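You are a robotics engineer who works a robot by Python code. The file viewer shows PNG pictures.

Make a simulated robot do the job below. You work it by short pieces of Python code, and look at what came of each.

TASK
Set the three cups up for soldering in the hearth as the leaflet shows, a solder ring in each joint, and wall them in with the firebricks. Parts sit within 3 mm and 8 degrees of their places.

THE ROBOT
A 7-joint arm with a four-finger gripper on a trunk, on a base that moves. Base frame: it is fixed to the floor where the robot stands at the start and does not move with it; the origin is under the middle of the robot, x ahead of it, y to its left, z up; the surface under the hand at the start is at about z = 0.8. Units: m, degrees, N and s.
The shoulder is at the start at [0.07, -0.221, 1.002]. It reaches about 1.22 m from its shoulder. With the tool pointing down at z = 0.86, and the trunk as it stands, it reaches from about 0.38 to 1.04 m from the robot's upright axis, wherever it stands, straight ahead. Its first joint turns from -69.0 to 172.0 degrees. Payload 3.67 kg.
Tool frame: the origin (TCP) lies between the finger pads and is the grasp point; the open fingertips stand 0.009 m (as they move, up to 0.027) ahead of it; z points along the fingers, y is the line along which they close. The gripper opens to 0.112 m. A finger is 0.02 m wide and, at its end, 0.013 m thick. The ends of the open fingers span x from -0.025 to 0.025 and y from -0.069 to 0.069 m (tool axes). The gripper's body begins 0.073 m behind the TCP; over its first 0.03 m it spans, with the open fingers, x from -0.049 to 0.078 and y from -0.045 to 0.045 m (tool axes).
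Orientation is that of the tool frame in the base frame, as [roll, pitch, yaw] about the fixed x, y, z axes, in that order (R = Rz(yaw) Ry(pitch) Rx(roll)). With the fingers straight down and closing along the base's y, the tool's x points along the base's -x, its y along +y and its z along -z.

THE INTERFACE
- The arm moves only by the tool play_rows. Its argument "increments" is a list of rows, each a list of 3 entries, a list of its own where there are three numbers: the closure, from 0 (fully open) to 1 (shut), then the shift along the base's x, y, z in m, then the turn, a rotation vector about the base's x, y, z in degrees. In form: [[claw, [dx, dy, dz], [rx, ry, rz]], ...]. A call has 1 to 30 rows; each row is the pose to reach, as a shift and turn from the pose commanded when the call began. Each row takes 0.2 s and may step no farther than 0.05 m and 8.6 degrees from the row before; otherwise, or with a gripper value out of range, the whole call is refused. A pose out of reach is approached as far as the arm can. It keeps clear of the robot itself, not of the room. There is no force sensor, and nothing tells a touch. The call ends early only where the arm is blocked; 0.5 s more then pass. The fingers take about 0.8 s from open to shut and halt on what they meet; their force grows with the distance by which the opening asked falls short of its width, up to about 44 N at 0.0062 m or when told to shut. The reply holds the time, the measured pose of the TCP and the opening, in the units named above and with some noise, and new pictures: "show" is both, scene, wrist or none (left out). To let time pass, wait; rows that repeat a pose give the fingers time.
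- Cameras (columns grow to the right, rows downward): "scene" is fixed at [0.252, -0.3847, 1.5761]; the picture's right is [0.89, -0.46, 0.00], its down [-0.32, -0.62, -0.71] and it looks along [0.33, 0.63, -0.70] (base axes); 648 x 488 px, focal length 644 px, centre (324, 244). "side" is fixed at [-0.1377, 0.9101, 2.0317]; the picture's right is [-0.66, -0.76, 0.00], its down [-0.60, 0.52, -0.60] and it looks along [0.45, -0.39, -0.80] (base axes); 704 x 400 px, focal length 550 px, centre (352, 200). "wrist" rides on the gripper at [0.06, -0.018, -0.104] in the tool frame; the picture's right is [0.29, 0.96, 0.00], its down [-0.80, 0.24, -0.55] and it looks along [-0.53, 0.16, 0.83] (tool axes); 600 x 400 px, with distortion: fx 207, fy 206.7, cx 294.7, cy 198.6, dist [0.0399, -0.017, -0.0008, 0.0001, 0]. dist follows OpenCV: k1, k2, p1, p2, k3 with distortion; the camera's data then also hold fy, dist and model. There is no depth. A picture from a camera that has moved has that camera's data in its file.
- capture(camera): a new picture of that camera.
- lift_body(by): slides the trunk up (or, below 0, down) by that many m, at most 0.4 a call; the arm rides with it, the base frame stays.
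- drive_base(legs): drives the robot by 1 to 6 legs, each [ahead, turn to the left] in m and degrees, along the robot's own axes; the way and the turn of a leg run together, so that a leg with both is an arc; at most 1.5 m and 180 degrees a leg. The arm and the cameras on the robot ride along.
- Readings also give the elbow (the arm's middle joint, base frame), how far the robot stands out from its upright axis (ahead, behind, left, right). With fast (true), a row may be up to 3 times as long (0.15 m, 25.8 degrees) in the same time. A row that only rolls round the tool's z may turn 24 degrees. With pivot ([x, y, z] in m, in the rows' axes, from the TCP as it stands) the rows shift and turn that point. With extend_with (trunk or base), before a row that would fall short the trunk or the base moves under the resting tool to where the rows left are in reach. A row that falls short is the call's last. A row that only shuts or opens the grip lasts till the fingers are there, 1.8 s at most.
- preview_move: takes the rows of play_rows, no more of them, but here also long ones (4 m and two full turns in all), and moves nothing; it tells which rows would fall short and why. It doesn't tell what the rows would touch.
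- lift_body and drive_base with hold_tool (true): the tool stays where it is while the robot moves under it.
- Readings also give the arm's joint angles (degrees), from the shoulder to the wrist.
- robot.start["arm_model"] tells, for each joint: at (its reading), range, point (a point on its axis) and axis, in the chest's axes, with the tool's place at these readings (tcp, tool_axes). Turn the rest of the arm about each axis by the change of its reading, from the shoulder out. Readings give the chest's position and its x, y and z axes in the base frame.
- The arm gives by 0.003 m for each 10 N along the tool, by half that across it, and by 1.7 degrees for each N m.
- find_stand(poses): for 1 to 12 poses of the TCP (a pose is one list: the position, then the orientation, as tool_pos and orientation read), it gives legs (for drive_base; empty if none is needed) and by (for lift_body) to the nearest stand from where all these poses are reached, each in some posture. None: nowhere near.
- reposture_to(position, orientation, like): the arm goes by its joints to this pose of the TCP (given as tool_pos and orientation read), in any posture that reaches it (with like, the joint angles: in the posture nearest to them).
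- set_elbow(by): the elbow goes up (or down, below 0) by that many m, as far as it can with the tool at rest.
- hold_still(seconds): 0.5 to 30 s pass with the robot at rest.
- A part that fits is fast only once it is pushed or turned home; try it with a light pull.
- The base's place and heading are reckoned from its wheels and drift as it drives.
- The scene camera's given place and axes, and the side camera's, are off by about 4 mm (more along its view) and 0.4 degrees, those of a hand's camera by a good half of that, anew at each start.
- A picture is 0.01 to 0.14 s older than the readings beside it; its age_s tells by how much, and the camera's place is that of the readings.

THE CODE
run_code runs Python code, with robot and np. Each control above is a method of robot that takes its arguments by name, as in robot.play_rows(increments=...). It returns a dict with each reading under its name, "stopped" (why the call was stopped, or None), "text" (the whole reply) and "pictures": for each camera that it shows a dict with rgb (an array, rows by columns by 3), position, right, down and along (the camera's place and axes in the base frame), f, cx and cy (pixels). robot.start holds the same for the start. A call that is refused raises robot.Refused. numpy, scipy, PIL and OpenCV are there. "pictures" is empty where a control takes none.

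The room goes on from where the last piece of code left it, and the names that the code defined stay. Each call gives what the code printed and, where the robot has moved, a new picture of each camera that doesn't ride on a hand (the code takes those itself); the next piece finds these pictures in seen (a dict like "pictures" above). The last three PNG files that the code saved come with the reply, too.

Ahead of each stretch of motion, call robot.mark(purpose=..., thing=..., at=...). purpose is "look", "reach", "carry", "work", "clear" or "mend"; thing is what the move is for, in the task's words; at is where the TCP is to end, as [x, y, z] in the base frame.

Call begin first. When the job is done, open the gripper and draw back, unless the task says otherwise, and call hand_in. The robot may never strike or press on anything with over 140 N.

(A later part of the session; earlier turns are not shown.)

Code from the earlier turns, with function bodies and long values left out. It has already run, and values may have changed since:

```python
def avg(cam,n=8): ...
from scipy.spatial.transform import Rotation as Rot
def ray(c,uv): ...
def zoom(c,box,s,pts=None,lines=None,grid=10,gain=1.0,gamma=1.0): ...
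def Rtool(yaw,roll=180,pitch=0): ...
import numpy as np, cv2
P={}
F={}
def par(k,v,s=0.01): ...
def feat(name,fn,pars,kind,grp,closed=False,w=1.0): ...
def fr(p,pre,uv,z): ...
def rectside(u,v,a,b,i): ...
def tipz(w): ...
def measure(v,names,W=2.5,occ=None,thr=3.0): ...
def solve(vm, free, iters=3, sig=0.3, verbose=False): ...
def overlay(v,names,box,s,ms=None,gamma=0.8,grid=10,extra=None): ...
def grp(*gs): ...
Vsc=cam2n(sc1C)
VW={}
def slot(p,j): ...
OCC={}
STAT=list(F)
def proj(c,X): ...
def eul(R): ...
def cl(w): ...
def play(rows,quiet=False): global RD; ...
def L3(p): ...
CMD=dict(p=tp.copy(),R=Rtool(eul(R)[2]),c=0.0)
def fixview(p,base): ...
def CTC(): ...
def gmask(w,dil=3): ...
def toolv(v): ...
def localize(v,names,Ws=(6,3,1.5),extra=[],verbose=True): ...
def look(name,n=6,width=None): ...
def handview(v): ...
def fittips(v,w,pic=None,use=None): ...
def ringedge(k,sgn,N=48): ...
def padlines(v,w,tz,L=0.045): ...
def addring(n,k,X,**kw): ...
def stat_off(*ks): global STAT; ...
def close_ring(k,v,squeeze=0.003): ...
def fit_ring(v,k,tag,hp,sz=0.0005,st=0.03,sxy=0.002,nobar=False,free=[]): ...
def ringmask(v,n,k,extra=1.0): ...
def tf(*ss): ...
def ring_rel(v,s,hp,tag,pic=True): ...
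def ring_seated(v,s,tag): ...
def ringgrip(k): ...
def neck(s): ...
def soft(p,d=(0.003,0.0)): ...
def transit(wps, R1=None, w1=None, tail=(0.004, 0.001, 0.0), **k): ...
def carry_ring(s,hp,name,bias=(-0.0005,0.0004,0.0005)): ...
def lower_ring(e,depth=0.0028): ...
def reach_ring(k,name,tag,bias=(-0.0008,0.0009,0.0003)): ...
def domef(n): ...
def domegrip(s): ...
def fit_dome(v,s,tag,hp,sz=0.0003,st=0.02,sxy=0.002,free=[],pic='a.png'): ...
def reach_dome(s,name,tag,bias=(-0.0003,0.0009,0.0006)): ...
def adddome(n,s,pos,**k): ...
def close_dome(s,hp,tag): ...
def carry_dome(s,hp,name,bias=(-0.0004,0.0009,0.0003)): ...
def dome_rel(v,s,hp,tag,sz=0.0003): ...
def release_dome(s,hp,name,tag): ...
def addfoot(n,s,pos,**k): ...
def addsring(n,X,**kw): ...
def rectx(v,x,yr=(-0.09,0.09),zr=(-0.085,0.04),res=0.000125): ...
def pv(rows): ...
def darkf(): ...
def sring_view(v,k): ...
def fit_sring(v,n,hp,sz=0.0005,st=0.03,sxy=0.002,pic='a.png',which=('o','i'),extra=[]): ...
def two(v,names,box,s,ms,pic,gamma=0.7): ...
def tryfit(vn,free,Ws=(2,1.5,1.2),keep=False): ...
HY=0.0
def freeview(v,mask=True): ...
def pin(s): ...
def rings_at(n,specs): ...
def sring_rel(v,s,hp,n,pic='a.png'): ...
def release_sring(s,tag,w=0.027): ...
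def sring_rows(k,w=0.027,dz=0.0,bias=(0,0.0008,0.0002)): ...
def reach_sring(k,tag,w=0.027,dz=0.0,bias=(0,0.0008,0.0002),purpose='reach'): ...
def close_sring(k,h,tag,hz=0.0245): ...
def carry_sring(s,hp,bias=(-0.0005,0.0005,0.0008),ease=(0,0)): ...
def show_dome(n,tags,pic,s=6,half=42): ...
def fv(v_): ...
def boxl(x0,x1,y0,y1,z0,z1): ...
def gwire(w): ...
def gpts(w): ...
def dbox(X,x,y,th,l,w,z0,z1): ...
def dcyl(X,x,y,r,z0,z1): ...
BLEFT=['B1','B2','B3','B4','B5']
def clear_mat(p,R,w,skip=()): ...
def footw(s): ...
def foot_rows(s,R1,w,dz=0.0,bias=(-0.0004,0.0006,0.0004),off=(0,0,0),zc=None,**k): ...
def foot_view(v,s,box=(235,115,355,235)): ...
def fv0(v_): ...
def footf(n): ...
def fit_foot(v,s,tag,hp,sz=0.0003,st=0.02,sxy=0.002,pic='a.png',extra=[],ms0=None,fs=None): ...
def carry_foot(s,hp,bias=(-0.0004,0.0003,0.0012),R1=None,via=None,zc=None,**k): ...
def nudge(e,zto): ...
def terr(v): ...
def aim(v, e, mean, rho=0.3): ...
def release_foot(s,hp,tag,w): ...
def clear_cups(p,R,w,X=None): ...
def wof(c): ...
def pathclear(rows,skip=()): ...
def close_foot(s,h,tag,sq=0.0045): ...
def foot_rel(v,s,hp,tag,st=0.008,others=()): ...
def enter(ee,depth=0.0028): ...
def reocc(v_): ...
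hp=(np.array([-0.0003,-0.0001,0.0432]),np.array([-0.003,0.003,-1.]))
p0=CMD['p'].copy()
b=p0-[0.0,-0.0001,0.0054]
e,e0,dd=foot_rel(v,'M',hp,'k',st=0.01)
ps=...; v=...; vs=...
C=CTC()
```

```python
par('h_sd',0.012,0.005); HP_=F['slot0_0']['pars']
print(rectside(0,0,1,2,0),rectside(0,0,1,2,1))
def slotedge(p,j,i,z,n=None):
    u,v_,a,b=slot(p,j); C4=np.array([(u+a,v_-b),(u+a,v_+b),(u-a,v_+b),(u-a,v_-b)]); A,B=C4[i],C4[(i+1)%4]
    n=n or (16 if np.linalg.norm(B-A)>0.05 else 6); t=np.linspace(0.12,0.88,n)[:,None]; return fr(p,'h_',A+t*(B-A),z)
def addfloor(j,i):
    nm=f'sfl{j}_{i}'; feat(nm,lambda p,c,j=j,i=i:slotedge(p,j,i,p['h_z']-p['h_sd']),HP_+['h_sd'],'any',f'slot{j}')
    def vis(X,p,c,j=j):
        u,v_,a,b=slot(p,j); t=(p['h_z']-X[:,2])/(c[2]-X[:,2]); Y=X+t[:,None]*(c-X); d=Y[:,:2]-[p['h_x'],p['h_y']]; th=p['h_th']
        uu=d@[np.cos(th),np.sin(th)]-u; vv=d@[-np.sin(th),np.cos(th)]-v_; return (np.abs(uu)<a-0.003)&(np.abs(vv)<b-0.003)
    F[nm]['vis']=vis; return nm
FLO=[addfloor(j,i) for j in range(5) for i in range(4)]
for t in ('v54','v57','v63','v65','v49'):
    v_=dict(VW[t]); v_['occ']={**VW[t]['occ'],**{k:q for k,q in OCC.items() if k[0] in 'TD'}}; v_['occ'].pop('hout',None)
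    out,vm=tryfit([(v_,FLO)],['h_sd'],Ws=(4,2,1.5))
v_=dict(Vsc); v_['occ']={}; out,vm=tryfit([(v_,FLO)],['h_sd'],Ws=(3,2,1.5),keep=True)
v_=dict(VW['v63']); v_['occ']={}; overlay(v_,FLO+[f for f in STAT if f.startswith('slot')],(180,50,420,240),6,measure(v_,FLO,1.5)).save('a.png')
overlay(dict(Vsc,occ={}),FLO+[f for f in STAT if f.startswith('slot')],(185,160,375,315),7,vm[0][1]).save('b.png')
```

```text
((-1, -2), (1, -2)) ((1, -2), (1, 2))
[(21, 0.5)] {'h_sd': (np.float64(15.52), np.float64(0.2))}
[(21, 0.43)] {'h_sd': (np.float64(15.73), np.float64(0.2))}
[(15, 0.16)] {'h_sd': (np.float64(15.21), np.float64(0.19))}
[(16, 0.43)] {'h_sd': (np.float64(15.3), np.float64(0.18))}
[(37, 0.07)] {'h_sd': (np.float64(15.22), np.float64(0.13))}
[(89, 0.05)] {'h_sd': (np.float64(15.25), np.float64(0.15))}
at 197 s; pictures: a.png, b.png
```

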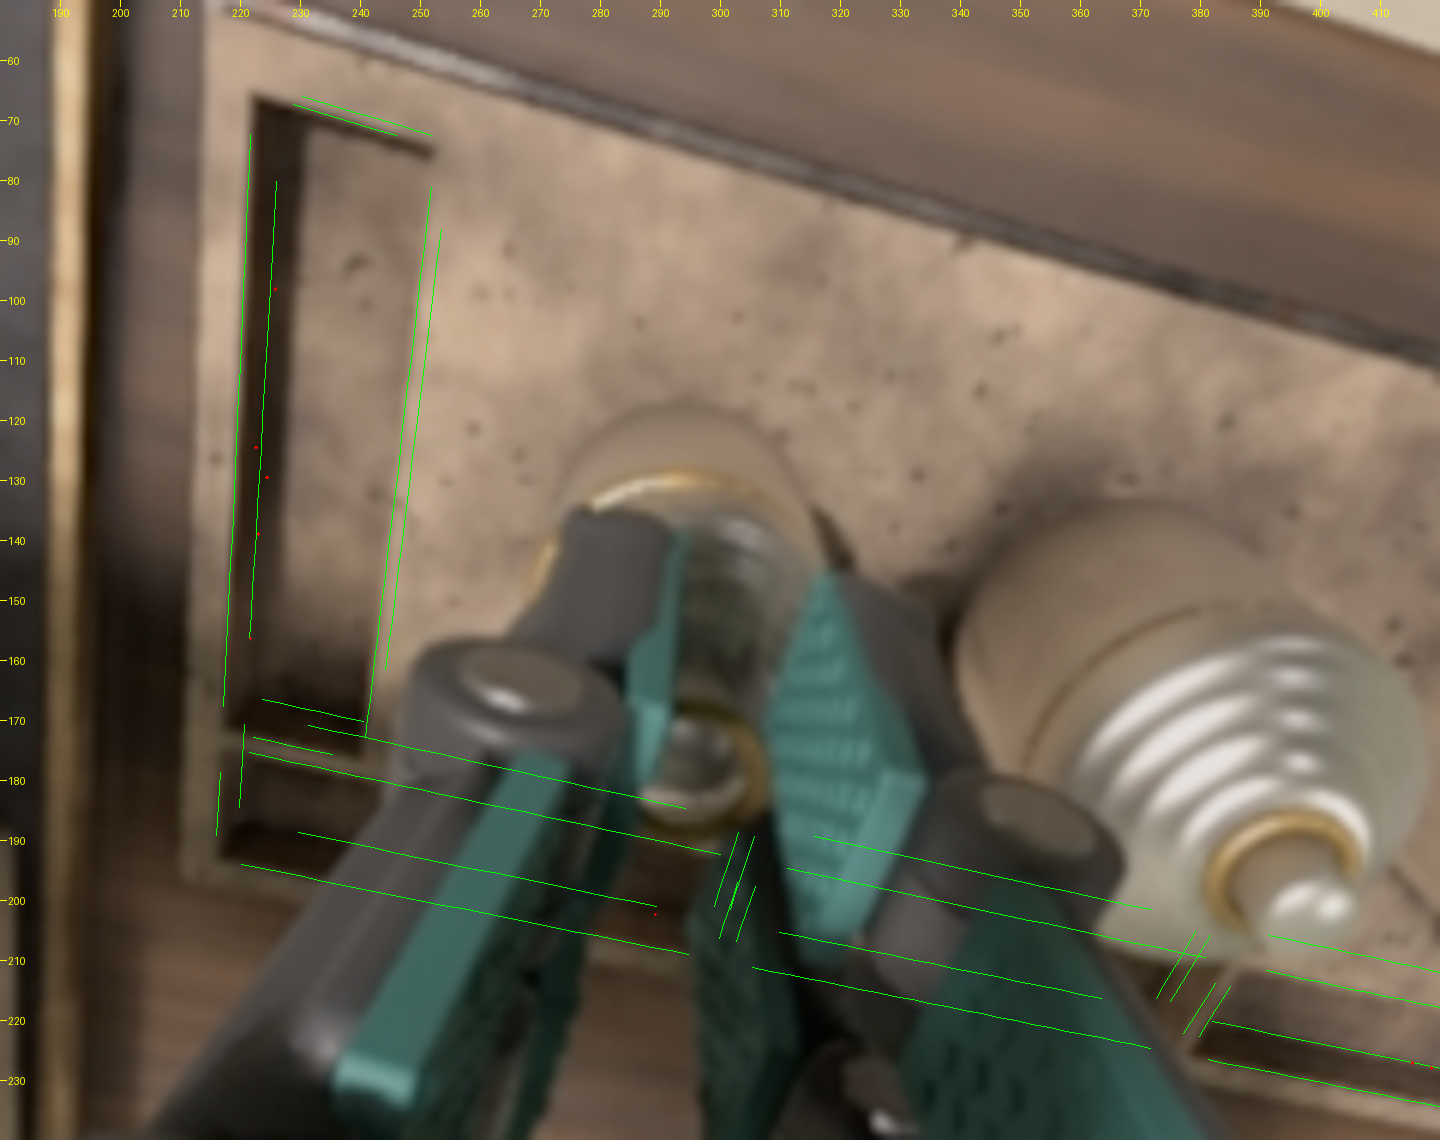

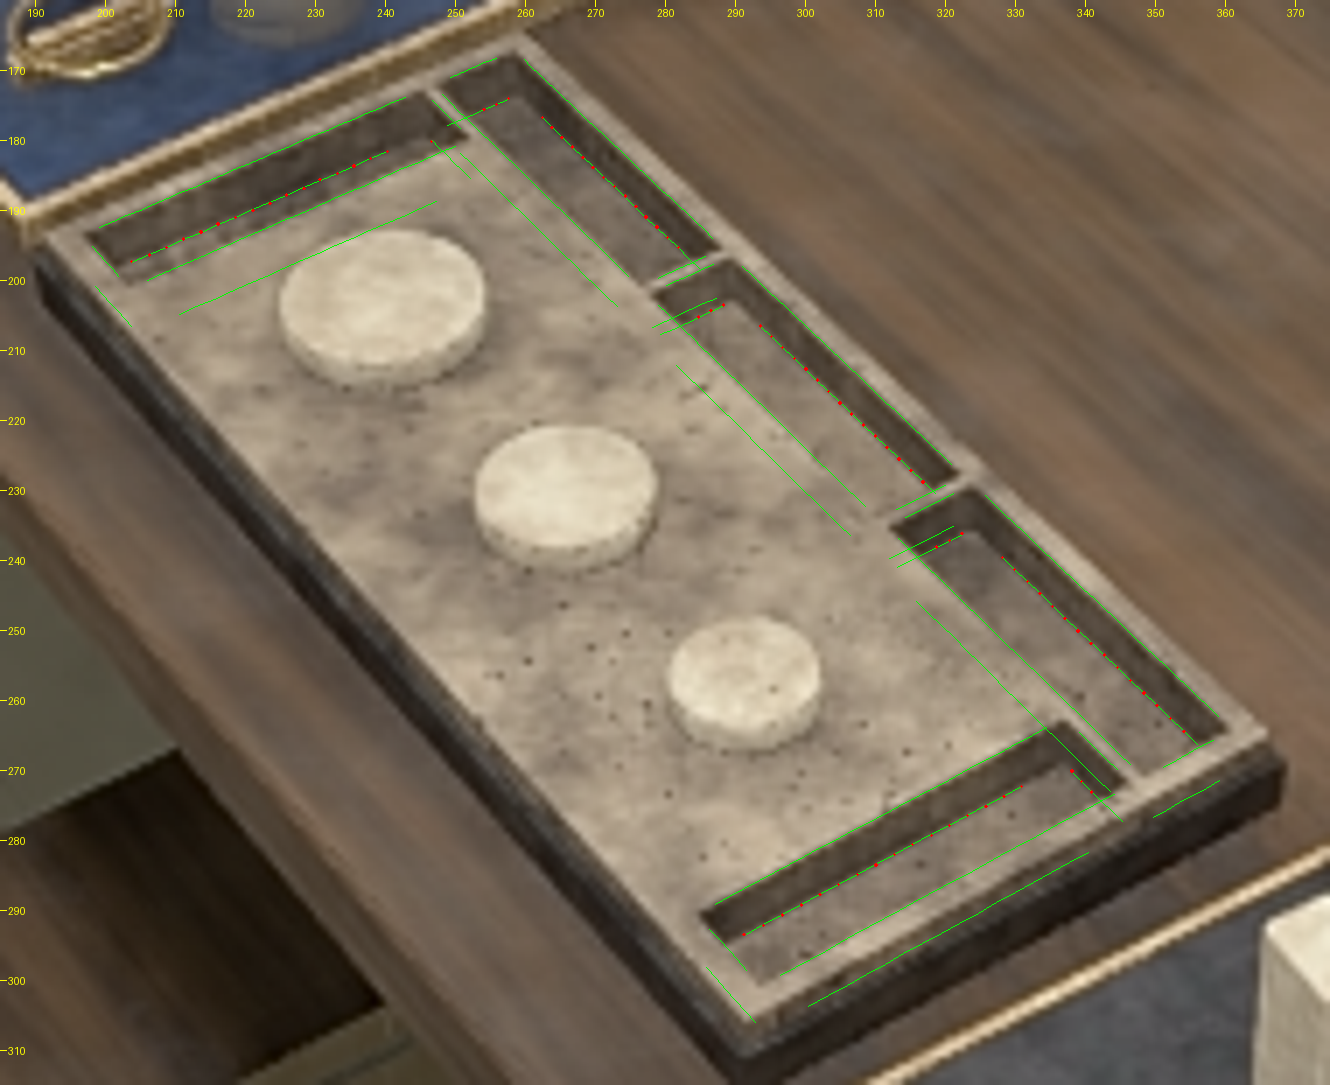

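```python
def gpts(w):
    t=tipz(w); Q=[]
    def bx(x0,x1,y0,y1,z0,z1,n=(5,4,9)):
        g=np.meshgrid(*[np.linspace(a,b,k) for (a,b),k in zip(((x0,x1),(y0,y1),(z0,z1)),n)]); Q.append(np.stack([q.ravel() for q in g],1))
    a=np.linspace(0,2*np.pi,17)
    for sy in (-1,1):
        for sx in (-1,1):
            bx(sx*0.005,sx*0.025,sy*w/2,sy*(w/2+0.013),t-0.04,t)
            for x in np.linspace(0.004,0.026,6):
                Q.append(np.c_[np.full(17,sx*x),sy*(w/2+0.0135+0.0075*np.cos(a)),t-0.047+0.0075*np.sin(a)])
                Q.append(np.c_[np.full(17,sx*(x+0.003)),sy*(0.028+0.012*np.cos(a)),-0.074+0.012*np.sin(a)])
            for f in np.linspace(0,1,14):
                yc=(1-f)*(w/2+0.0135)+f*0.0285; zc=(1-f)*(t-0.047)+f*(-0.074); bx(sx*0.005,sx*0.025,sy*(yc-0.011),sy*(yc+0.0075),zc,zc,(5,3,1))
    bx(-0.049,0.078,-0.045,0.045,-0.103,-0.073,(14,10,3))
    return np.vstack(Q)
BH=0.0751; BL=0.0499; BW=0.012; GZ=-0.002   # brick top lies GZ from the TCP along the fingers
HTH=np.degrees(P['h_th']); SYAW={0:270+HTH,1:270+HTH,2:270+HTH,3:180+HTH,4:180+HTH}
def slotc(j): u,v_,a,b=slot(P,j); return fr(P,'h_',np.array([[u,v_]]),P['h_z'])[0]
def byaw(b,near): y=np.degrees(P[b+'_th'])+180; return y+180*np.round((near-y)/180)
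JOBS=[('B3',0),('B5',1),('B4',2),('B2',3),('B1',4)]
SET={}
def clear_set(X,skip=()):
    return {f'set{j}':round(1000*dbox(X,*slotc(j)[:2],np.radians(SYAW[j]),0.0507,0.0127,0.805,0.8805),1) for j in SET if j not in skip}
keepB=list(BLEFT)
for b,j in JOBS:
    y=byaw(b,SYAW[j]); p=np.array([P[b+'_x'],P[b+'_y'],P['B_z']+GZ]); print(b,'yaw',round(y,1),{k:float(q) for k,q in clear_mat(p,Rtool(y),0.038).items() if q<40})
    BLEFT.remove(b); p=slotc(j)+[0,0,BH-P['h_sd']+GZ]; R_=Rtool(SYAW[j])
    for w in (0.024,0.029,0.034):
        best={}
        for dz in np.arange(0,0.09,0.003):
            X=p+[0,0,dz]+R_.apply(gpts(w))
            for k,d in {**clear_cups(None,None,w,X),**clear_set(X),**clear_mat(p+[0,0,dz],R_,w)}.items(): best[k]=min(best.get(k,1e9),float(d))
        print('   slot',j,p.round(4),w,{k:q for k,q in best.items() if q<30})
    SET[j]=b
BLEFT[:]=keepB; SET.clear()
```

```text
B3 yaw 266.9 {'B3': 7.0}
   slot 0 [0.5688 0.4845 0.8782] 0.024 {'cupL': 9.8}
   slot 0 [0.5688 0.4845 0.8782] 0.029 {'cupL': 7.4}
   slot 0 [0.5688 0.4845 0.8782] 0.034 {'cupL': 5.1}
B5 yaw 278.1 {'B4': 2.4, 'B5': 7.0}
   slot 1 [0.5863 0.381  0.8782] 0.024 {'cupL': 27.8, 'cupM': 17.6, 'set0': 29.3}
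   slot 1 [0.5863 0.381  0.8782] 0.029 {'cupL': 27.8, 'cupM': 15.4, 'set0': 29.3}
   slot 1 [0.5863 0.381  0.8782] 0.034 {'cupL': 27.8, 'cupM': 13.5, 'set0': 29.6}
B4 yaw 327.5 {'B4': 7.0}
   slot 2 [0.6038 0.2775 0.8782] 0.024 {'cupS': 20.8, 'set1': 29.3}
   slot 2 [0.6038 0.2775 0.8782] 0.029 {'cupS': 19.1, 'set1': 29.3}
   slot 2 [0.6038 0.2775 0.8782] 0.034 {'cupS': 16.7, 'set1': 29.6}
B2 yaw 184.5 {'B1': 11.7, 'B2': 7.0}
   slot 3 [0.4965 0.5107 0.8782] 0.024 {'cupL': 1.4, 'set0': 29.2}
   slot 3 [0.4965 0.5107 0.8782] 0.029 {'cupL': -0.3, 'set0': 29.2}
   slot 3 [0.4965 0.5107 0.8782] 0.034 {'cupL': -1.1, 'set0': 29.2}
B1 yaw 188.0 {'B1': 7.0}
   slot 4 [0.5442 0.2289 0.8782] 0.024 {'cupS': 10.0, 'set2': 29.2}
   slot 4 [0.5442 0.2289 0.8782] 0.029 {'cupS': 8.2, 'set2': 29.2}
   slot 4 [0.5442 0.2289 0.8782] 0.034 {'cupS': 5.9, 'set2': 29.2}
at 197 s; pictures: none, as the robot has not moved
```

```python
GZ=0.007; JOBS=[('B3',0),('B4',1),('B5',2),('B2',3),('B1',4)]
def clear_cups(p,R,w,X=None):
    X=p+R.apply(gpts(w)) if X is None else X; out={}
    for s in 'LMS':
        N=pin(s); Rr=P['sD'+s+'_R']+0.0003; z0=N[2]-0.035
        ds=[dcyl(X,N[0],N[1],Rr,0.82,z0+0.0105)]+[dcyl(X,N[0],N[1],Rr+(0.012-Rr)*(k/5),0.82,z0+0.0105+0.003*k) for k in range(1,6)]+[dcyl(X,N[0],N[1],0.0105,0.82,N[2]+0.014),dcyl(X,N[0],N[1],P['sF'+s+'_R']+0.0003,N[2]+0.009,N[2]+0.0145)]
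        out['cup'+s]=round(min(ds)*1000,1)
    return out
for b,j in JOBS:
    y=byaw(b,SYAW[j]); p=np.array([P[b+'_x'],P[b+'_y'],P['B_z']+GZ]); print(b,'yaw',round(y,1),{k:float(q) for k,q in clear_mat(p,Rtool(y),0.038).items() if q<40})
    BLEFT.remove(b); p=slotc(j)+[0,0,BH-P['h_sd']+GZ]; R_=Rtool(SYAW[j])
    for w in (0.024,0.029,0.034):
        best={}
        for dz in np.arange(0,0.09,0.003):
            X=p+[0,0,dz]+R_.apply(gpts(w))
            for k,d in {**clear_cups(None,None,w,X),**clear_set(X),**clear_mat(p+[0,0,dz],R_,w)}.items(): best[k]=min(best.get(k,1e9),float(d))
        print('   slot',j,p.round(4),w,{k:q for k,q in best.items() if q<30})
    SET[j]=b
BLEFT[:]=keepB; SET.clear()
def brick_pts(p,R,hb):
    g=np.meshgrid(np.linspace(-BL,BL,21),np.linspace(-BW,BW,5),np.linspace(0,-BH,9)); Q=np.stack([q.ravel() for q in g],1)+hb
    return p+R.apply(Q)
def pathclear(rows,skip=(),hb=None):
    best={}; prev=(CMD['c'],CMD['p'],CMD['R'])
    for i,(c_,p_,R_) in enumerate(rows):
        for f in (0.33,0.67,1.0):
            p=prev[1]+f*(p_-prev[1]); R=Rot.from_rotvec(f*(R_*prev[2].inv()).as_rotvec())*prev[2]; w=wof(prev[0]+f*(c_-prev[0]))
            if hb is not None: w=0.024
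            X=p+R.apply(gpts(w))
            if hb is not None: X=np.vstack([X,brick_pts(p,R,hb)])
            D={b:round(1000*dbox(X,P[b+'_x'],P[b+'_y'],P[b+'_th'],BL,BW,0.808,P['B_z']),1) for b in BLEFT}
            for k,d in {**D,**clear_cups(None,None,w,X),**clear_set(X)}.items():
                if k not in skip and d<best.get(k,(1e9,))[0]: best[k]=(float(d),i)
        prev=(c_,p_,R_)
    return {k:q for k,q in best.items() if q[0]<40}
def brick_rows(b,j,zc,bias=(-0.0005,0.0005,0.0),first=(0,0),via=[],**k):
    R1=Rtool(byaw(b,SYAW[j])); tgt=np.array([P[b+'_x'],P[b+'_y'],P['B_z']+GZ])-bias; p0=CMD['p'].copy()
    rows=transit([[p0[0]+first[0],p0[1]+first[1],zc]]+via+[[tgt[0],tgt[1],0.95],tgt],R1,0.038,rnd=0.022,tail=(0.002,0.0),**k)
    print(len(rows),pv(rows),pathclear(rows)); return tgt,rows
tgt,rows=brick_rows('B3',0,0.978,rot_span=(0.15,0.75),w_span=(0.2,0.6))
for c_,p_,R_ in rows: print(round(wof(c_),4),p_.round(4),eul(R_.as_matrix()).round(1))
```

```text
B3 yaw 266.9 {'B3': 7.0}
   slot 0 [0.5688 0.4845 0.8872] 0.024 {'cupL': 13.6}
   slot 0 [0.5688 0.4845 0.8872] 0.029 {'cupL': 12.2}
   slot 0 [0.5688 0.4845 0.8872] 0.034 {'cupL': 9.9}
B4 yaw 327.5 {'B4': 7.0, 'B5': 27.9}
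   slot 1 [0.5863 0.381  0.8872] 0.024 {'cupM': 18.3, 'set0': 29.3}
   slot 1 [0.5863 0.381  0.8872] 0.029 {'cupM': 16.5, 'set0': 29.3}
   slot 1 [0.5863 0.381  0.8872] 0.034 {'cupM': 14.2, 'set0': 29.6}
B5 yaw 278.1 {'B5': 7.0}
   slot 2 [0.6038 0.2775 0.8872] 0.024 {'cupS': 21.5, 'set1': 29.3}
   slot 2 [0.6038 0.2775 0.8872] 0.029 {'cupS': 19.4, 'set1': 29.3}
   slot 2 [0.6038 0.2775 0.8872] 0.034 {'cupS': 16.9, 'set1': 29.6}
B2 yaw 184.5 {'B1': 11.7, 'B2': 7.0}
   slot 3 [0.4965 0.5107 0.8872] 0.024 {'cupL': 4.0, 'set0': 29.2}
   slot 3 [0.4965 0.5107 0.8872] 0.029 {'cupL': 2.4, 'set0': 29.2}
   slot 3 [0.4965 0.5107 0.8872] 0.034 {'cupL': 0.1, 'set0': 29.2}
B1 yaw 188.0 {'B1': 7.0}
   slot 4 [0.5442 0.2289 0.8872] 0.024 {'cupS': 10.7, 'set2': 29.2}
   slot 4 [0.5442 0.2289 0.8872] 0.029 {'cupS': 8.5, 'set2': 29.2}
   slot 4 [0.5442 0.2289 0.8872] 0.034 {'cupS': 6.1, 'set2': 29.2}
18 every row is in reach {'B3': (6.5, 14), 'cupL': (38.9, 0), 'cupM': (4.0, 0), 'cupS': (28.9, 6)}
0.048 [0.5155 0.3642 0.9445] [  0.    0.  282.7]
0.048 [0.5155 0.3642 0.9561] [  0.    0.  282.7]
0.048 [0.5199 0.3587 0.9733] [  0.    0.  282.7]
0.048 [0.5365 0.3382 0.9756] [  0.    0.  282.7]
0.0479 [0.5583 0.3112 0.9731] [  0.    0.  281.2]
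0.0458 [0.583  0.2806 0.9703] [  0.   0. 279.]
0.0437 [0.6077 0.25   0.9675] [  0.    0.  276.8]
0.0416 [0.6325 0.2194 0.9646] [  0.    0.  274.6]
0.0394 [0.6572 0.1888 0.9618] [  0.    0.  272.4]
0.038 [0.6819 0.1582 0.959 ] [  0.    0.  270.2]
0.038 [0.7066 0.1276 0.9562] [  0.   0. 268.]
0.038 [0.7313 0.097  0.9533] [  0.    0.  266.9]
0.038 [0.753  0.0702 0.9494] [  0.    0.  266.9]
0.038 [0.7607 0.0607 0.9273] [  0.    0.  266.9]
0.038 [0.7607 0.0607 0.9079] [  0.    0.  266.9]
0.038 [0.7607 0.0607 0.8963] [  0.    0.  266.9]
0.038 [0.7607 0.0607 0.8925] [  0.    0.  266.9]
0.038 [0.7607 0.0607 0.8905] [  0.    0.  266.9]
at 197 s; pictures: scene, side
```

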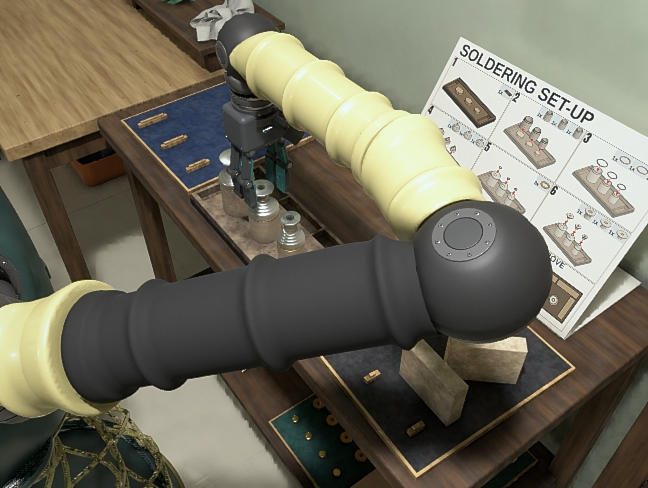

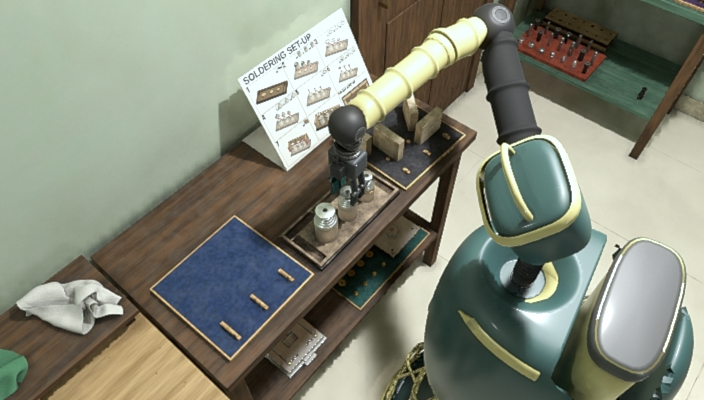

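```python
def bR(p,n):
    return (Rot.from_rotvec([p[n+'_ax'],p[n+'_ay'],0])*Rot.from_euler('z',p[n+'_th'])).as_matrix()
def bT(p,n,X): return X@bR(p,n).T+[p[n+'_x'],p[n+'_y'],p[n+'_z']]
def bp(n): return [n+q for q in ('_x','_y','_z','_th','_ax','_ay')]
par('K_l',0.0499,0.0005); par('K_w',0.012,0.0003); par('K_h',0.0751,0.0005)
def addbrick(n,pos,th,ax=0,ay=0,sxy=0.002,sz=0.0005,sth=0.02,st=0.01):
    for q,val,s in zip(bp(n),(*pos,th,ax,ay),(sxy,sxy,sz,sth,st,st)): par(q,val,s)
    def edge(tag,a,b,nrm,N):
        a,b=np.array(a,float),np.array(b,float); nrm=np.array(nrm,float); t=np.linspace(0.06,0.94,N)[:,None] if N>12 else np.linspace(0.15,0.85,N)[:,None]
        feat(n+'.'+tag,lambda p,c:bT(p,n,(a+t*(b-a))*[p['K_l'],p['K_w'],p['K_h']]),bp(n)+['K_l','K_w','K_h'],'any',n)
        def vis(X,p,c):
            f=np.array([((c-X)@(bR(p,n)@q))>0 for q in nrm]); return f.any(0)
        F[n+'.'+tag]['vis']=vis
    for s,nm in ((1,'+'),(-1,'-')):
        edge('ty'+nm,(-1,s,1),(1,s,1),[(0,0,1),(0,s,0)],40); edge('tx'+nm,(s,-1,1),(s,1,1),[(0,0,1),(s,0,0)],12)
        edge('by'+nm,(-1,s,0),(1,s,0),[(0,s,0)],40); edge('bx'+nm,(s,-1,0),(s,1,0),[(s,0,0)],12)
        for s2,nm2 in ((1,'+'),(-1,'-')): edge('v'+nm+nm2,(s,s2,0),(s,s2,1),[(s,0,0),(0,s2,0)],20)
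    return grp(n)
def bhand(v,n):
    t,R=toolv(v); Rb=bR(P,n); pos=R.T@(np.array([P[n+'_'+q] for q in 'xyz'])-t); M=R.T@Rb@np.diag([1,-1,-1.])
    return pos,np.degrees(Rot.from_matrix(M).as_rotvec())
def bocc(n): 
    c_=bT(P,n,np.array([[0,0,0.0375]]))[0]; return ('box',c_[0],c_[1],P[n+'_th'],BL+0.001,BW+0.001,c_[2]-0.0385,c_[2]+0.0385)
def brick_view(v,b,tag,pic=True):
    ms=localize(v,[f for f in STAT if F[f]['grp']!=b],(4,2,1.5)); t,R=toolv(v); n='K'+b[1]+tag
    th=np.arctan2(R[1,0],R[0,0]); th=P[b+'_th']+np.pi*np.round((th-P[b+'_th'])/np.pi)
    addbrick(n,[P[b+'_x'],P[b+'_y'],0.8084],th,sz=0.0007,st=0.002); vh=dict(v); vh['occ']={}; vh['mask']=gmask(v['width'],2)
    for W in (5,2.5,1.5):
        m2=measure(vh,grp(n),W,thr=2.0); sd,stats=solve([(vh,m2)],bp(n))
    h,r=bhand(v,n); print(n,stats,'bottom in hand',(h*1000).round(2),'turn',r.round(2),'map shift',np.round([(P[n+'_x']-P[b+'_x'])*1000,(P[n+'_y']-P[b+'_y'])*1000,np.degrees(P[n+'_th']-th)],2))
    if pic: two(v,grp(n),(200,40,360,300),4,m2,'a.png'); overlay(v,STAT,(0,0,600,300),2,ms,grid=0).save('b.png')
    return h,r
robot.mark(purpose='reach',thing='firebrick for the back wall',at=L3(tgt)); play(rows)
v=look('v86',10); h,r=brick_view(v,'B3','a')
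ps=avg('scene',16); zoom(ps,(205,135,325,280),7,gamma=0.8,grid=0).save('c.png')
```

```text
t 201.1 n 18 pos [0.7612, 0.0605, 0.8922] err mm [ 0.5 -0.2  1.7] ori [-179.9, 0.2, -93.0] w 0.0386 q [120.4, 74.1, 66.9, 106.1, -80.6, -93.7, -38.2] chest z 1.0012
v86 [(96, 0.08)] tool-cmd [-0.59 -0.02  0.6 ] rpy [  0.07   0.17 266.96] sd [0.67 0.5  0.66 0.11 0.15 0.07]
K3a [(180, 0.2)] bottom in hand [-0.92 -0.17 83.41] turn [-0.13  0.14  0.13] map shift [ 0.24  0.63 -0.11]
at 201 s; pictures: scene, side, a.png, b.png, c.png
```

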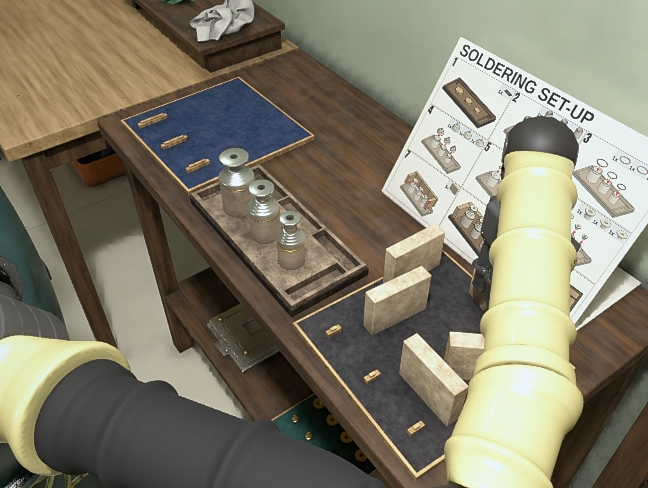

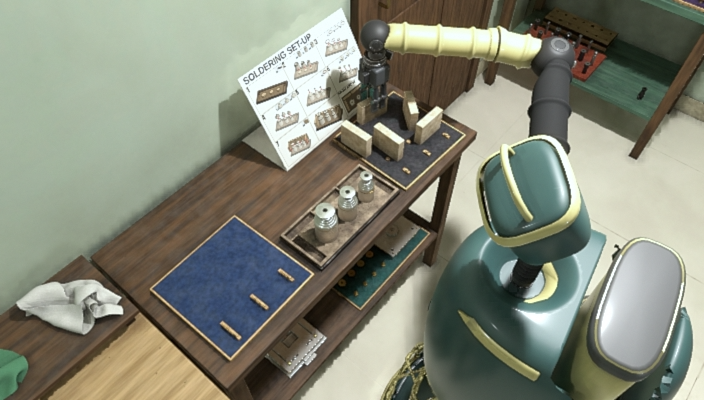

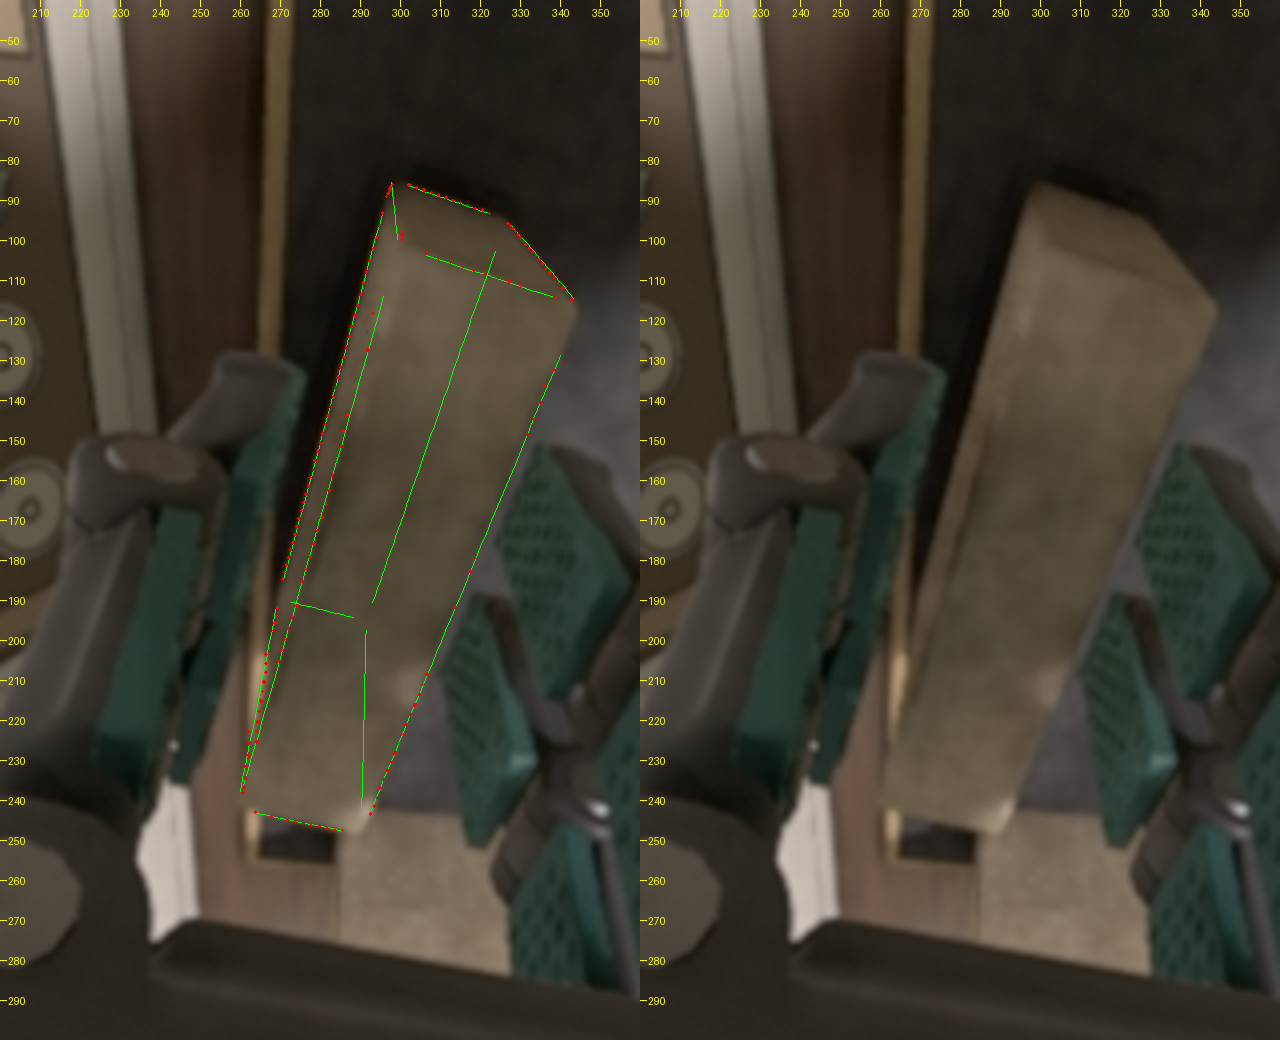

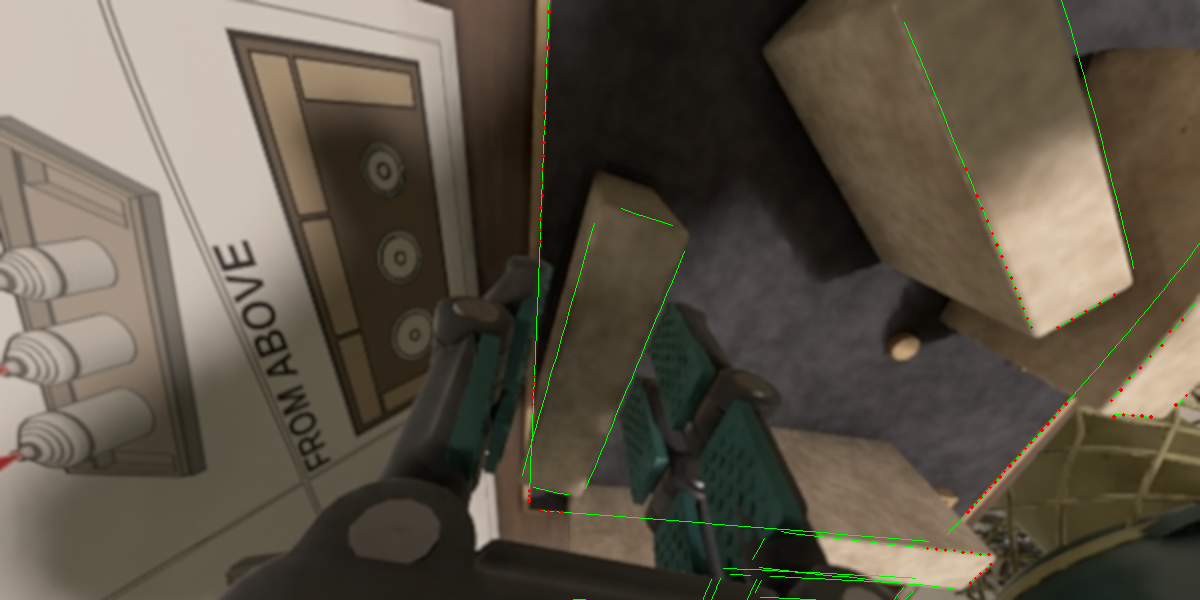

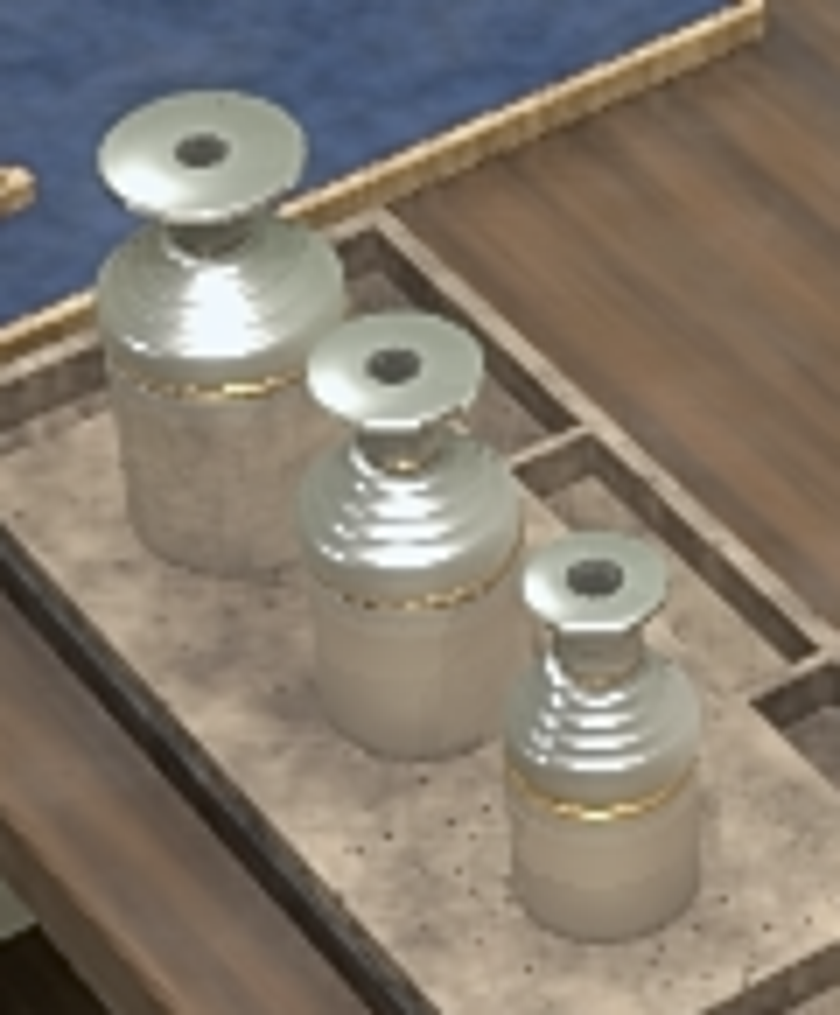

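```python
def held_brick(v,n,hb,sxy=0.001,sz=0.0005,sth=0.005,st=0.005,Ws=(3,1.5,1.2),pic='a.png',extra=[],ms0=None,skip=(),dil=1,box=(220,60,370,270)):
    t,R=toolv(v); Rb=R@Rot.from_rotvec(np.radians(hb[1])).as_matrix()@np.diag([1,-1,-1.]); th=np.arctan2(Rb[1,0],Rb[0,0]); a=Rb[:,2]
    addbrick(n,t+R@hb[0],th,-a[1],a[0],sxy=sxy,sz=sz,sth=sth,st=st); vh=dict(v); vh['occ']={}
    m=np.zeros((400,600),'uint8'); C=CTC(); w=v['width']; tz=tipz(w)
    for x0,x1 in ((0.0045,0.0255),(-0.0255,-0.0045)):
        A=[(x,-y,z) for x in (x0,x1) for y,z in ((w/2-0.0008,tz),(w/2+0.0135,tz),(w/2-0.0008,tz-0.042),(w/2+0.016,tz-0.036))]
        cv2.fillConvexPoly(m,cv2.convexHull(np.int32(proj(C,np.array(A)))),1)
        A=[(x,y,z) for x in (x0,x1) for y,z in ((w/2-0.0008,0.008),(w/2+0.0135,0.008),(w/2-0.0008,tz-0.042),(w/2+0.016,tz-0.036))]
        cv2.fillConvexPoly(m,cv2.convexHull(np.int32(proj(C,np.array(A)))),1)
    vh['mask']=cv2.dilate(m,np.ones((2*dil+1,2*dil+1),'uint8'))>0
    fs=[f for f in grp(n) if f.split('.')[1] not in skip]
    for W in Ws:
        m2=measure(vh,fs,W,thr=2.0); sd,stats=solve([(vh,m2)],bp(n))
    h,r=bhand(v,n); print(n,stats,'bottom in hand',(h*1000).round(2),'turn',r.round(2),'sd',np.round([sd[q]*1000 for q in bp(n)],2))
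    if ms0: m2={**ms0,**m2}
    if pic: two(v,[f for f in grp(n) if f.split('.')[1] not in('by+','bx-','v-+')]+extra,box,5,m2,pic)
    return h,r
def close_brick(b,h,r,tag):
    d=CMD['R'].apply([0,h[1]-HY,0]); d[2]=0; p=CMD['p']+d
    rows=[(CMD['c'],p,CMD['R'])] if np.linalg.norm(d)>0.001 else []
    if not rows: p=CMD['p']
    play(rows+[(cl(0.0175),p,CMD['R'])]); BLEFT.remove(b); stat_off(b)
    v=look(tag,10); localize(v,STAT,(3,2,1.5)); OCC.pop(b,None)
    return held_brick(v,'K'+b[1]+'g',(np.array([h[0],0,h[2]]),np.array([0,r[1],0])),sz=0.0007)
hb=close_brick('B3',h,r,'v87')
```

```text
t 202.4 n 1 pos [0.7609, 0.0601, 0.8918] err mm [ 0.2 -0.6  1.3] ori [-180.0, 0.1, -93.0] w 0.0241 q [120.4, 74.1, 66.9, 106.1, -80.5, -93.8, -38.2] chest z 1.0012
v87 [(92, 0.08)] tool-cmd [-1.05 -0.66  0.8 ] rpy [ -0.1    0.11 266.9 ] sd [0.67 0.51 0.7  0.11 0.16 0.08]
K3g [(98, 0.23)] bottom in hand [-1.52  0.07 83.48] turn [-0.23  0.14  0.02] sd [0.08 0.09 0.13 1.65 1.43 1.42]
at 202 s; pictures: scene, side, a.png
```

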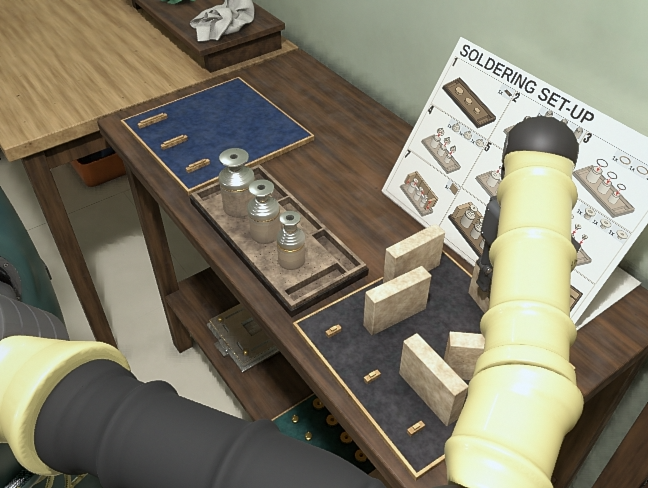

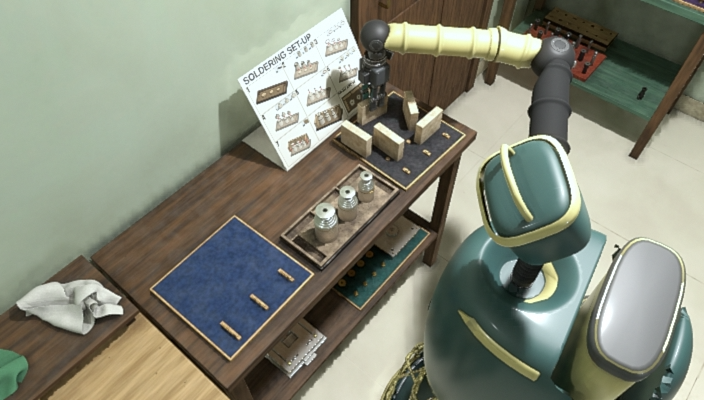

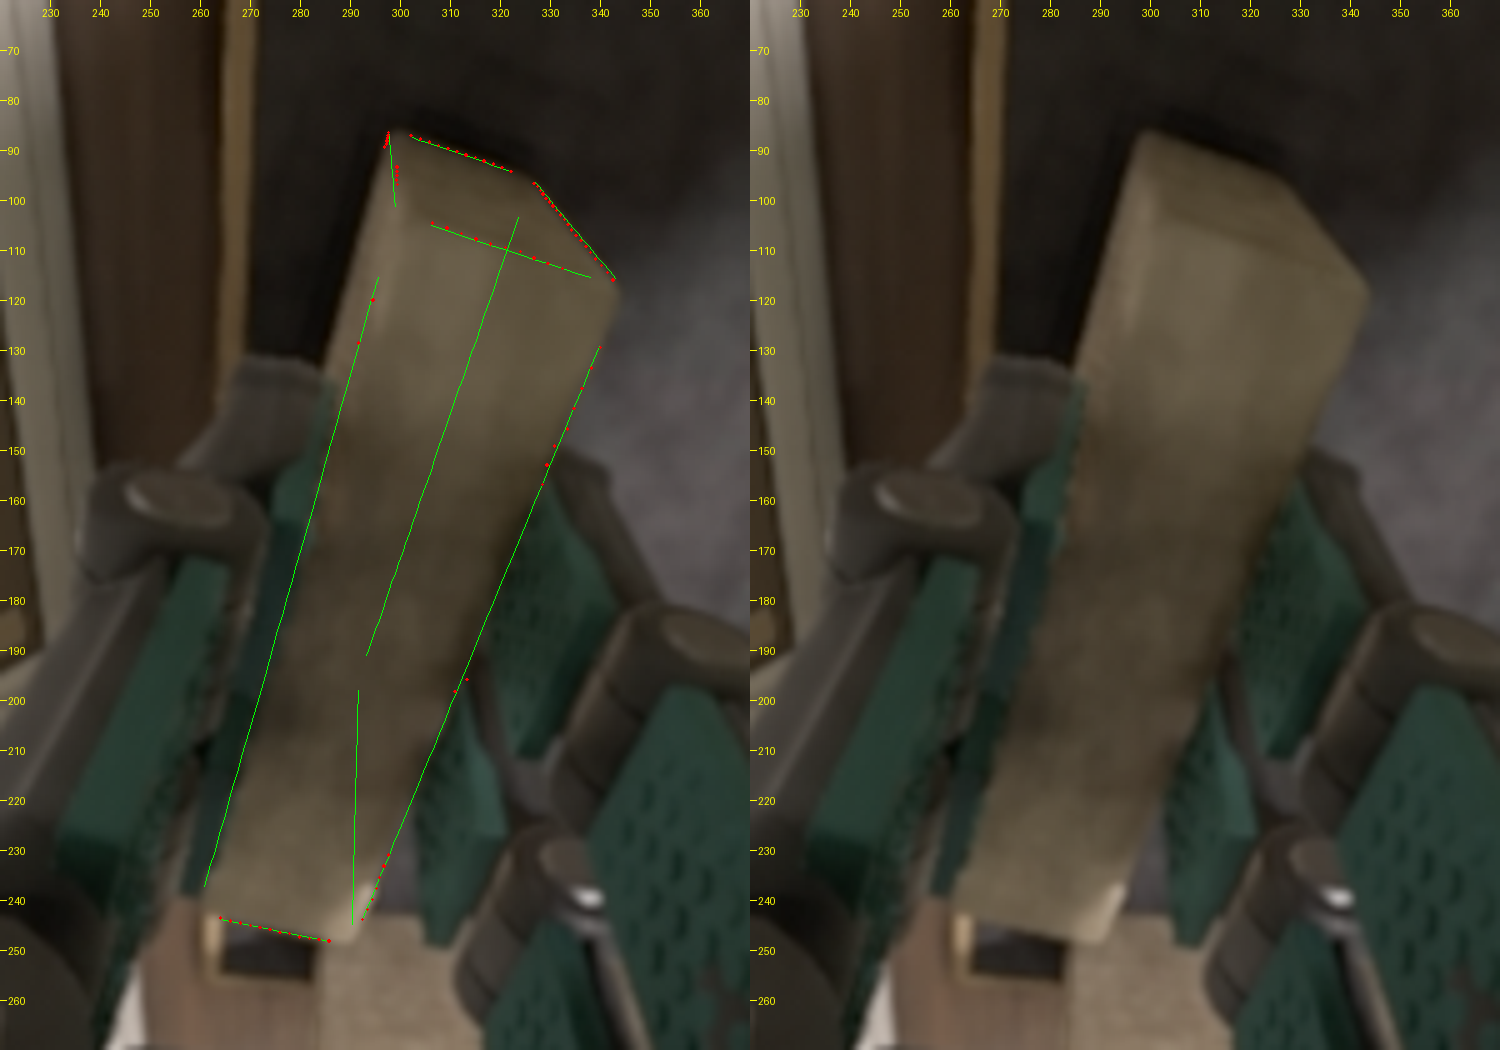

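```python
def carry_rows(j,hb,zc=0.992,bias=(0.0003,-0.0001,0.0005),dyaw=-0.1,via=[],first=(0,0),gap=0.003,**k):
    R1=Rtool(SYAW[j]+dyaw+hb[1][2]); hov=slotc(j)+[0,0,gap]-R1.apply(hb[0])-bias; p0=CMD['p'].copy()
    rows=transit([[p0[0]+first[0],p0[1]+first[1],zc]]+via+[[hov[0],hov[1],zc],hov],R1,rnd=0.022,**k)
    print(len(rows),pv(rows),pathclear(rows,hb=hb[0])); return hov,rows
def cupocc():
    o={}
    for s in 'LMS':
        N=pin(s); o['c'+s]=('cyl',N[0],N[1],P['sD'+s+'_R']+0.002,0.82,N[2]-0.02); o['d'+s]=('cyl',N[0],N[1],P['sD'+s+'_R']*0.7,0.82,N[2]-0.008); o['f'+s]=('cyl',N[0],N[1],P['sF'+s+'_R']+0.002,N[2]-0.008,N[2]+0.015)
    return o
for k in [k for k in OCC if k[0] in 'TDF']: OCC.pop(k)
OCC.update(cupocc())
def slot_rel(v,j,hb,tag,pic=True,extra_feats=[],**k):
    t,R=toolv(v); X=t+R@hb[0]; th=np.arctan2(R[1,0],R[0,0])
    v['occ']['held']=('box',X[0],X[1],th,BL+0.0025,BW+0.0025,X[2]-0.001,X[2]+BH+0.001)
    ms=localize(v,STAT+extra_feats,(3,2,1.2)); n='K'+tag
    h,r=held_brick(v,n,hb,pic=None,**k); t,R=toolv(v); th=P['h_th']; M=np.array([[np.cos(th),np.sin(th),0],[-np.sin(th),np.cos(th),0],[0,0,1]])
    e=np.array([P[n+'_'+q] for q in 'xyz'])-slotc(j); e0=t+R@hb[0]-slotc(j); dy=(np.degrees(P[n+'_th'])-SYAW[j]+90)%180-90; dy0=(eul(R)[2]-hb[1][2]-SYAW[j]+90)%180-90
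    print('brick bottom - slot mouth (u,v,z)',(M@e*1000).round(2),'by hand',(M@e0*1000).round(2),'yaw off',round(dy,2),round(dy0,2),'tilt',np.degrees([P[n+'_ax'],P[n+'_ay']]).round(2))
    if pic:
        two(v,[n+'.'+q for q in ('ty+','ty-','tx+','tx-','bx+','by+','v+-','v++')]+[f for f in STAT if F[f]['grp'] in('slot%d'%j,'hout')],(250,60,370,200),7,ms,'a.png')
        overlay(v,STAT+extra_feats,(0,0,600,300),2,ms,grid=0).save('b.png')
    return e,e0,dy
hov,rows=carry_rows(0,hb,rot_span=(0.25,0.75))
for c_,p_,R_ in rows: print(p_.round(4),eul(R_.as_matrix()).round(1))
```

```text
25 every row is in reach {'B1': (25.0, 7), 'B2': (32.0, 9), 'cupL': (14.4, 23)}
[0.7607 0.0607 0.8933] [  0.    0.  266.9]
[0.7607 0.0607 0.9018] [  0.    0.  266.9]
[0.7607 0.0607 0.916 ] [  0.    0.  266.9]
[0.7607 0.0607 0.9359] [  0.    0.  266.9]
[0.7607 0.0607 0.9614] [  0.    0.  266.9]
[0.7568 0.0693 0.9893] [  0.    0.  266.9]
[0.7417 0.1025 0.992 ] [  0.    0.  266.9]
[0.7255 0.1381 0.992 ] [ -0.    0.  267.8]
[0.7093 0.1738 0.992 ] [  0.    0.  269.3]
[0.6931 0.2094 0.992 ] [  0.    0.  270.9]
[0.6769 0.2451 0.992 ] [  0.    0.  272.5]
[0.6607 0.2807 0.992 ] [  0.   0. 274.]
[0.6445 0.3164 0.992 ] [  0.    0.  275.6]
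[0.6283 0.352  0.992 ] [  0.    0.  277.1]
[0.6121 0.3877 0.992 ] [  0.    0.  278.7]
[0.5959 0.4233 0.992 ] [  0.    0.  279.5]
[0.5807 0.4569 0.992 ] [  0.    0.  279.5]
[0.5696 0.4813 0.981 ] [  0.    0.  279.5]
[0.5688 0.4831 0.9557] [  0.    0.  279.5]
[0.5688 0.4831 0.9358] [  0.    0.  279.5]
[0.5688 0.4831 0.9216] [  0.    0.  279.5]
[0.5688 0.4831 0.9131] [  0.    0.  279.5]
[0.5688 0.4831 0.9103] [  0.    0.  279.5]
[0.5688 0.4831 0.9073] [  0.    0.  279.5]
[0.5688 0.4831 0.9063] [  0.    0.  279.5]
at 202 s; pictures: scene, side
```

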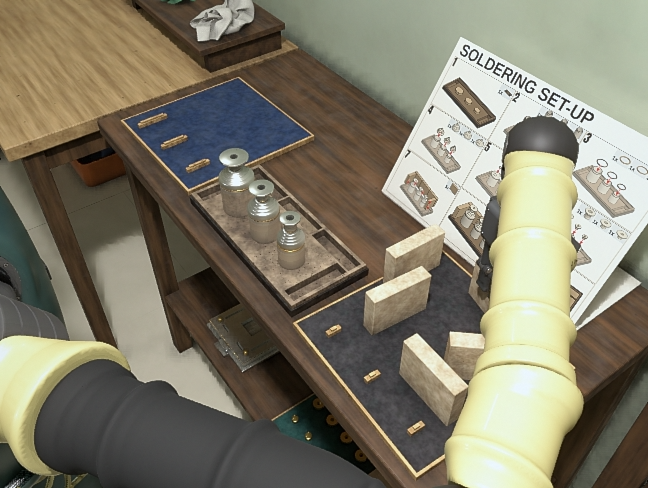

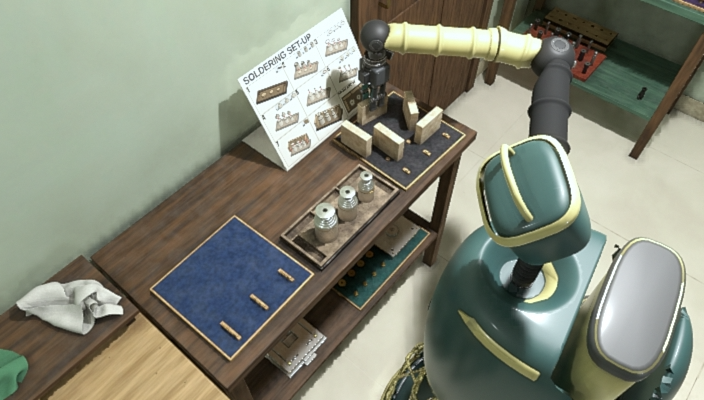

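```python
hov,rows=carry_rows(0,hb,rot_span=(0.25,0.75),gap=0.004)
robot.mark(purpose='carry',thing='firebrick for the back wall',at=L3(hov-[0,0,0.019])); play(rows)
v=look('v88',10); e,e0,dy=slot_rel(v,0,hb,'3h')
ps=avg('scene',20); vs=fixview(ps,Vsc); two(dict(vs,occ={}),grp('K3h')+[f for f in STAT if f.startswith('slot')],(225,110,315,220),8,None,'c.png',gamma=0.8)
```

```text
25 every row is in reach {'B1': (25.0, 7), 'B2': (31.9, 9), 'cupL': (14.4, 24)}
t 207.7 n 25 pos [0.5668, 0.4823, 0.9069] err mm [-2.  -0.8 -0.4] ori [-179.9, 0.0, -80.4] w 0.0241 q [116.7, 35.5, 74.3, 117.7, -70.7, -80.7, -3.6] chest z 1.0035
v88 [(72, 0.08)] tool-cmd [-0.76 -0.47  0.61] rpy [  0.16   0.08 279.48] sd [1.47 0.75 0.76 0.2  0.31 0.16]
K3h [(106, 0.18)] bottom in hand [-1.52 -0.08 83.68] turn [-0.    0.12  0.38] sd [0.08 0.08 0.13 1.37 1.04 1.13]
brick bottom - slot mouth (u,v,z) [-0.73 -0.07  3.92] by hand [-0.88 -0.07  4.11] yaw off -0.52 -0.16 tilt [-0.01 -0.16]
at 208 s; pictures: scene, side, a.png, b.png, c.png
```

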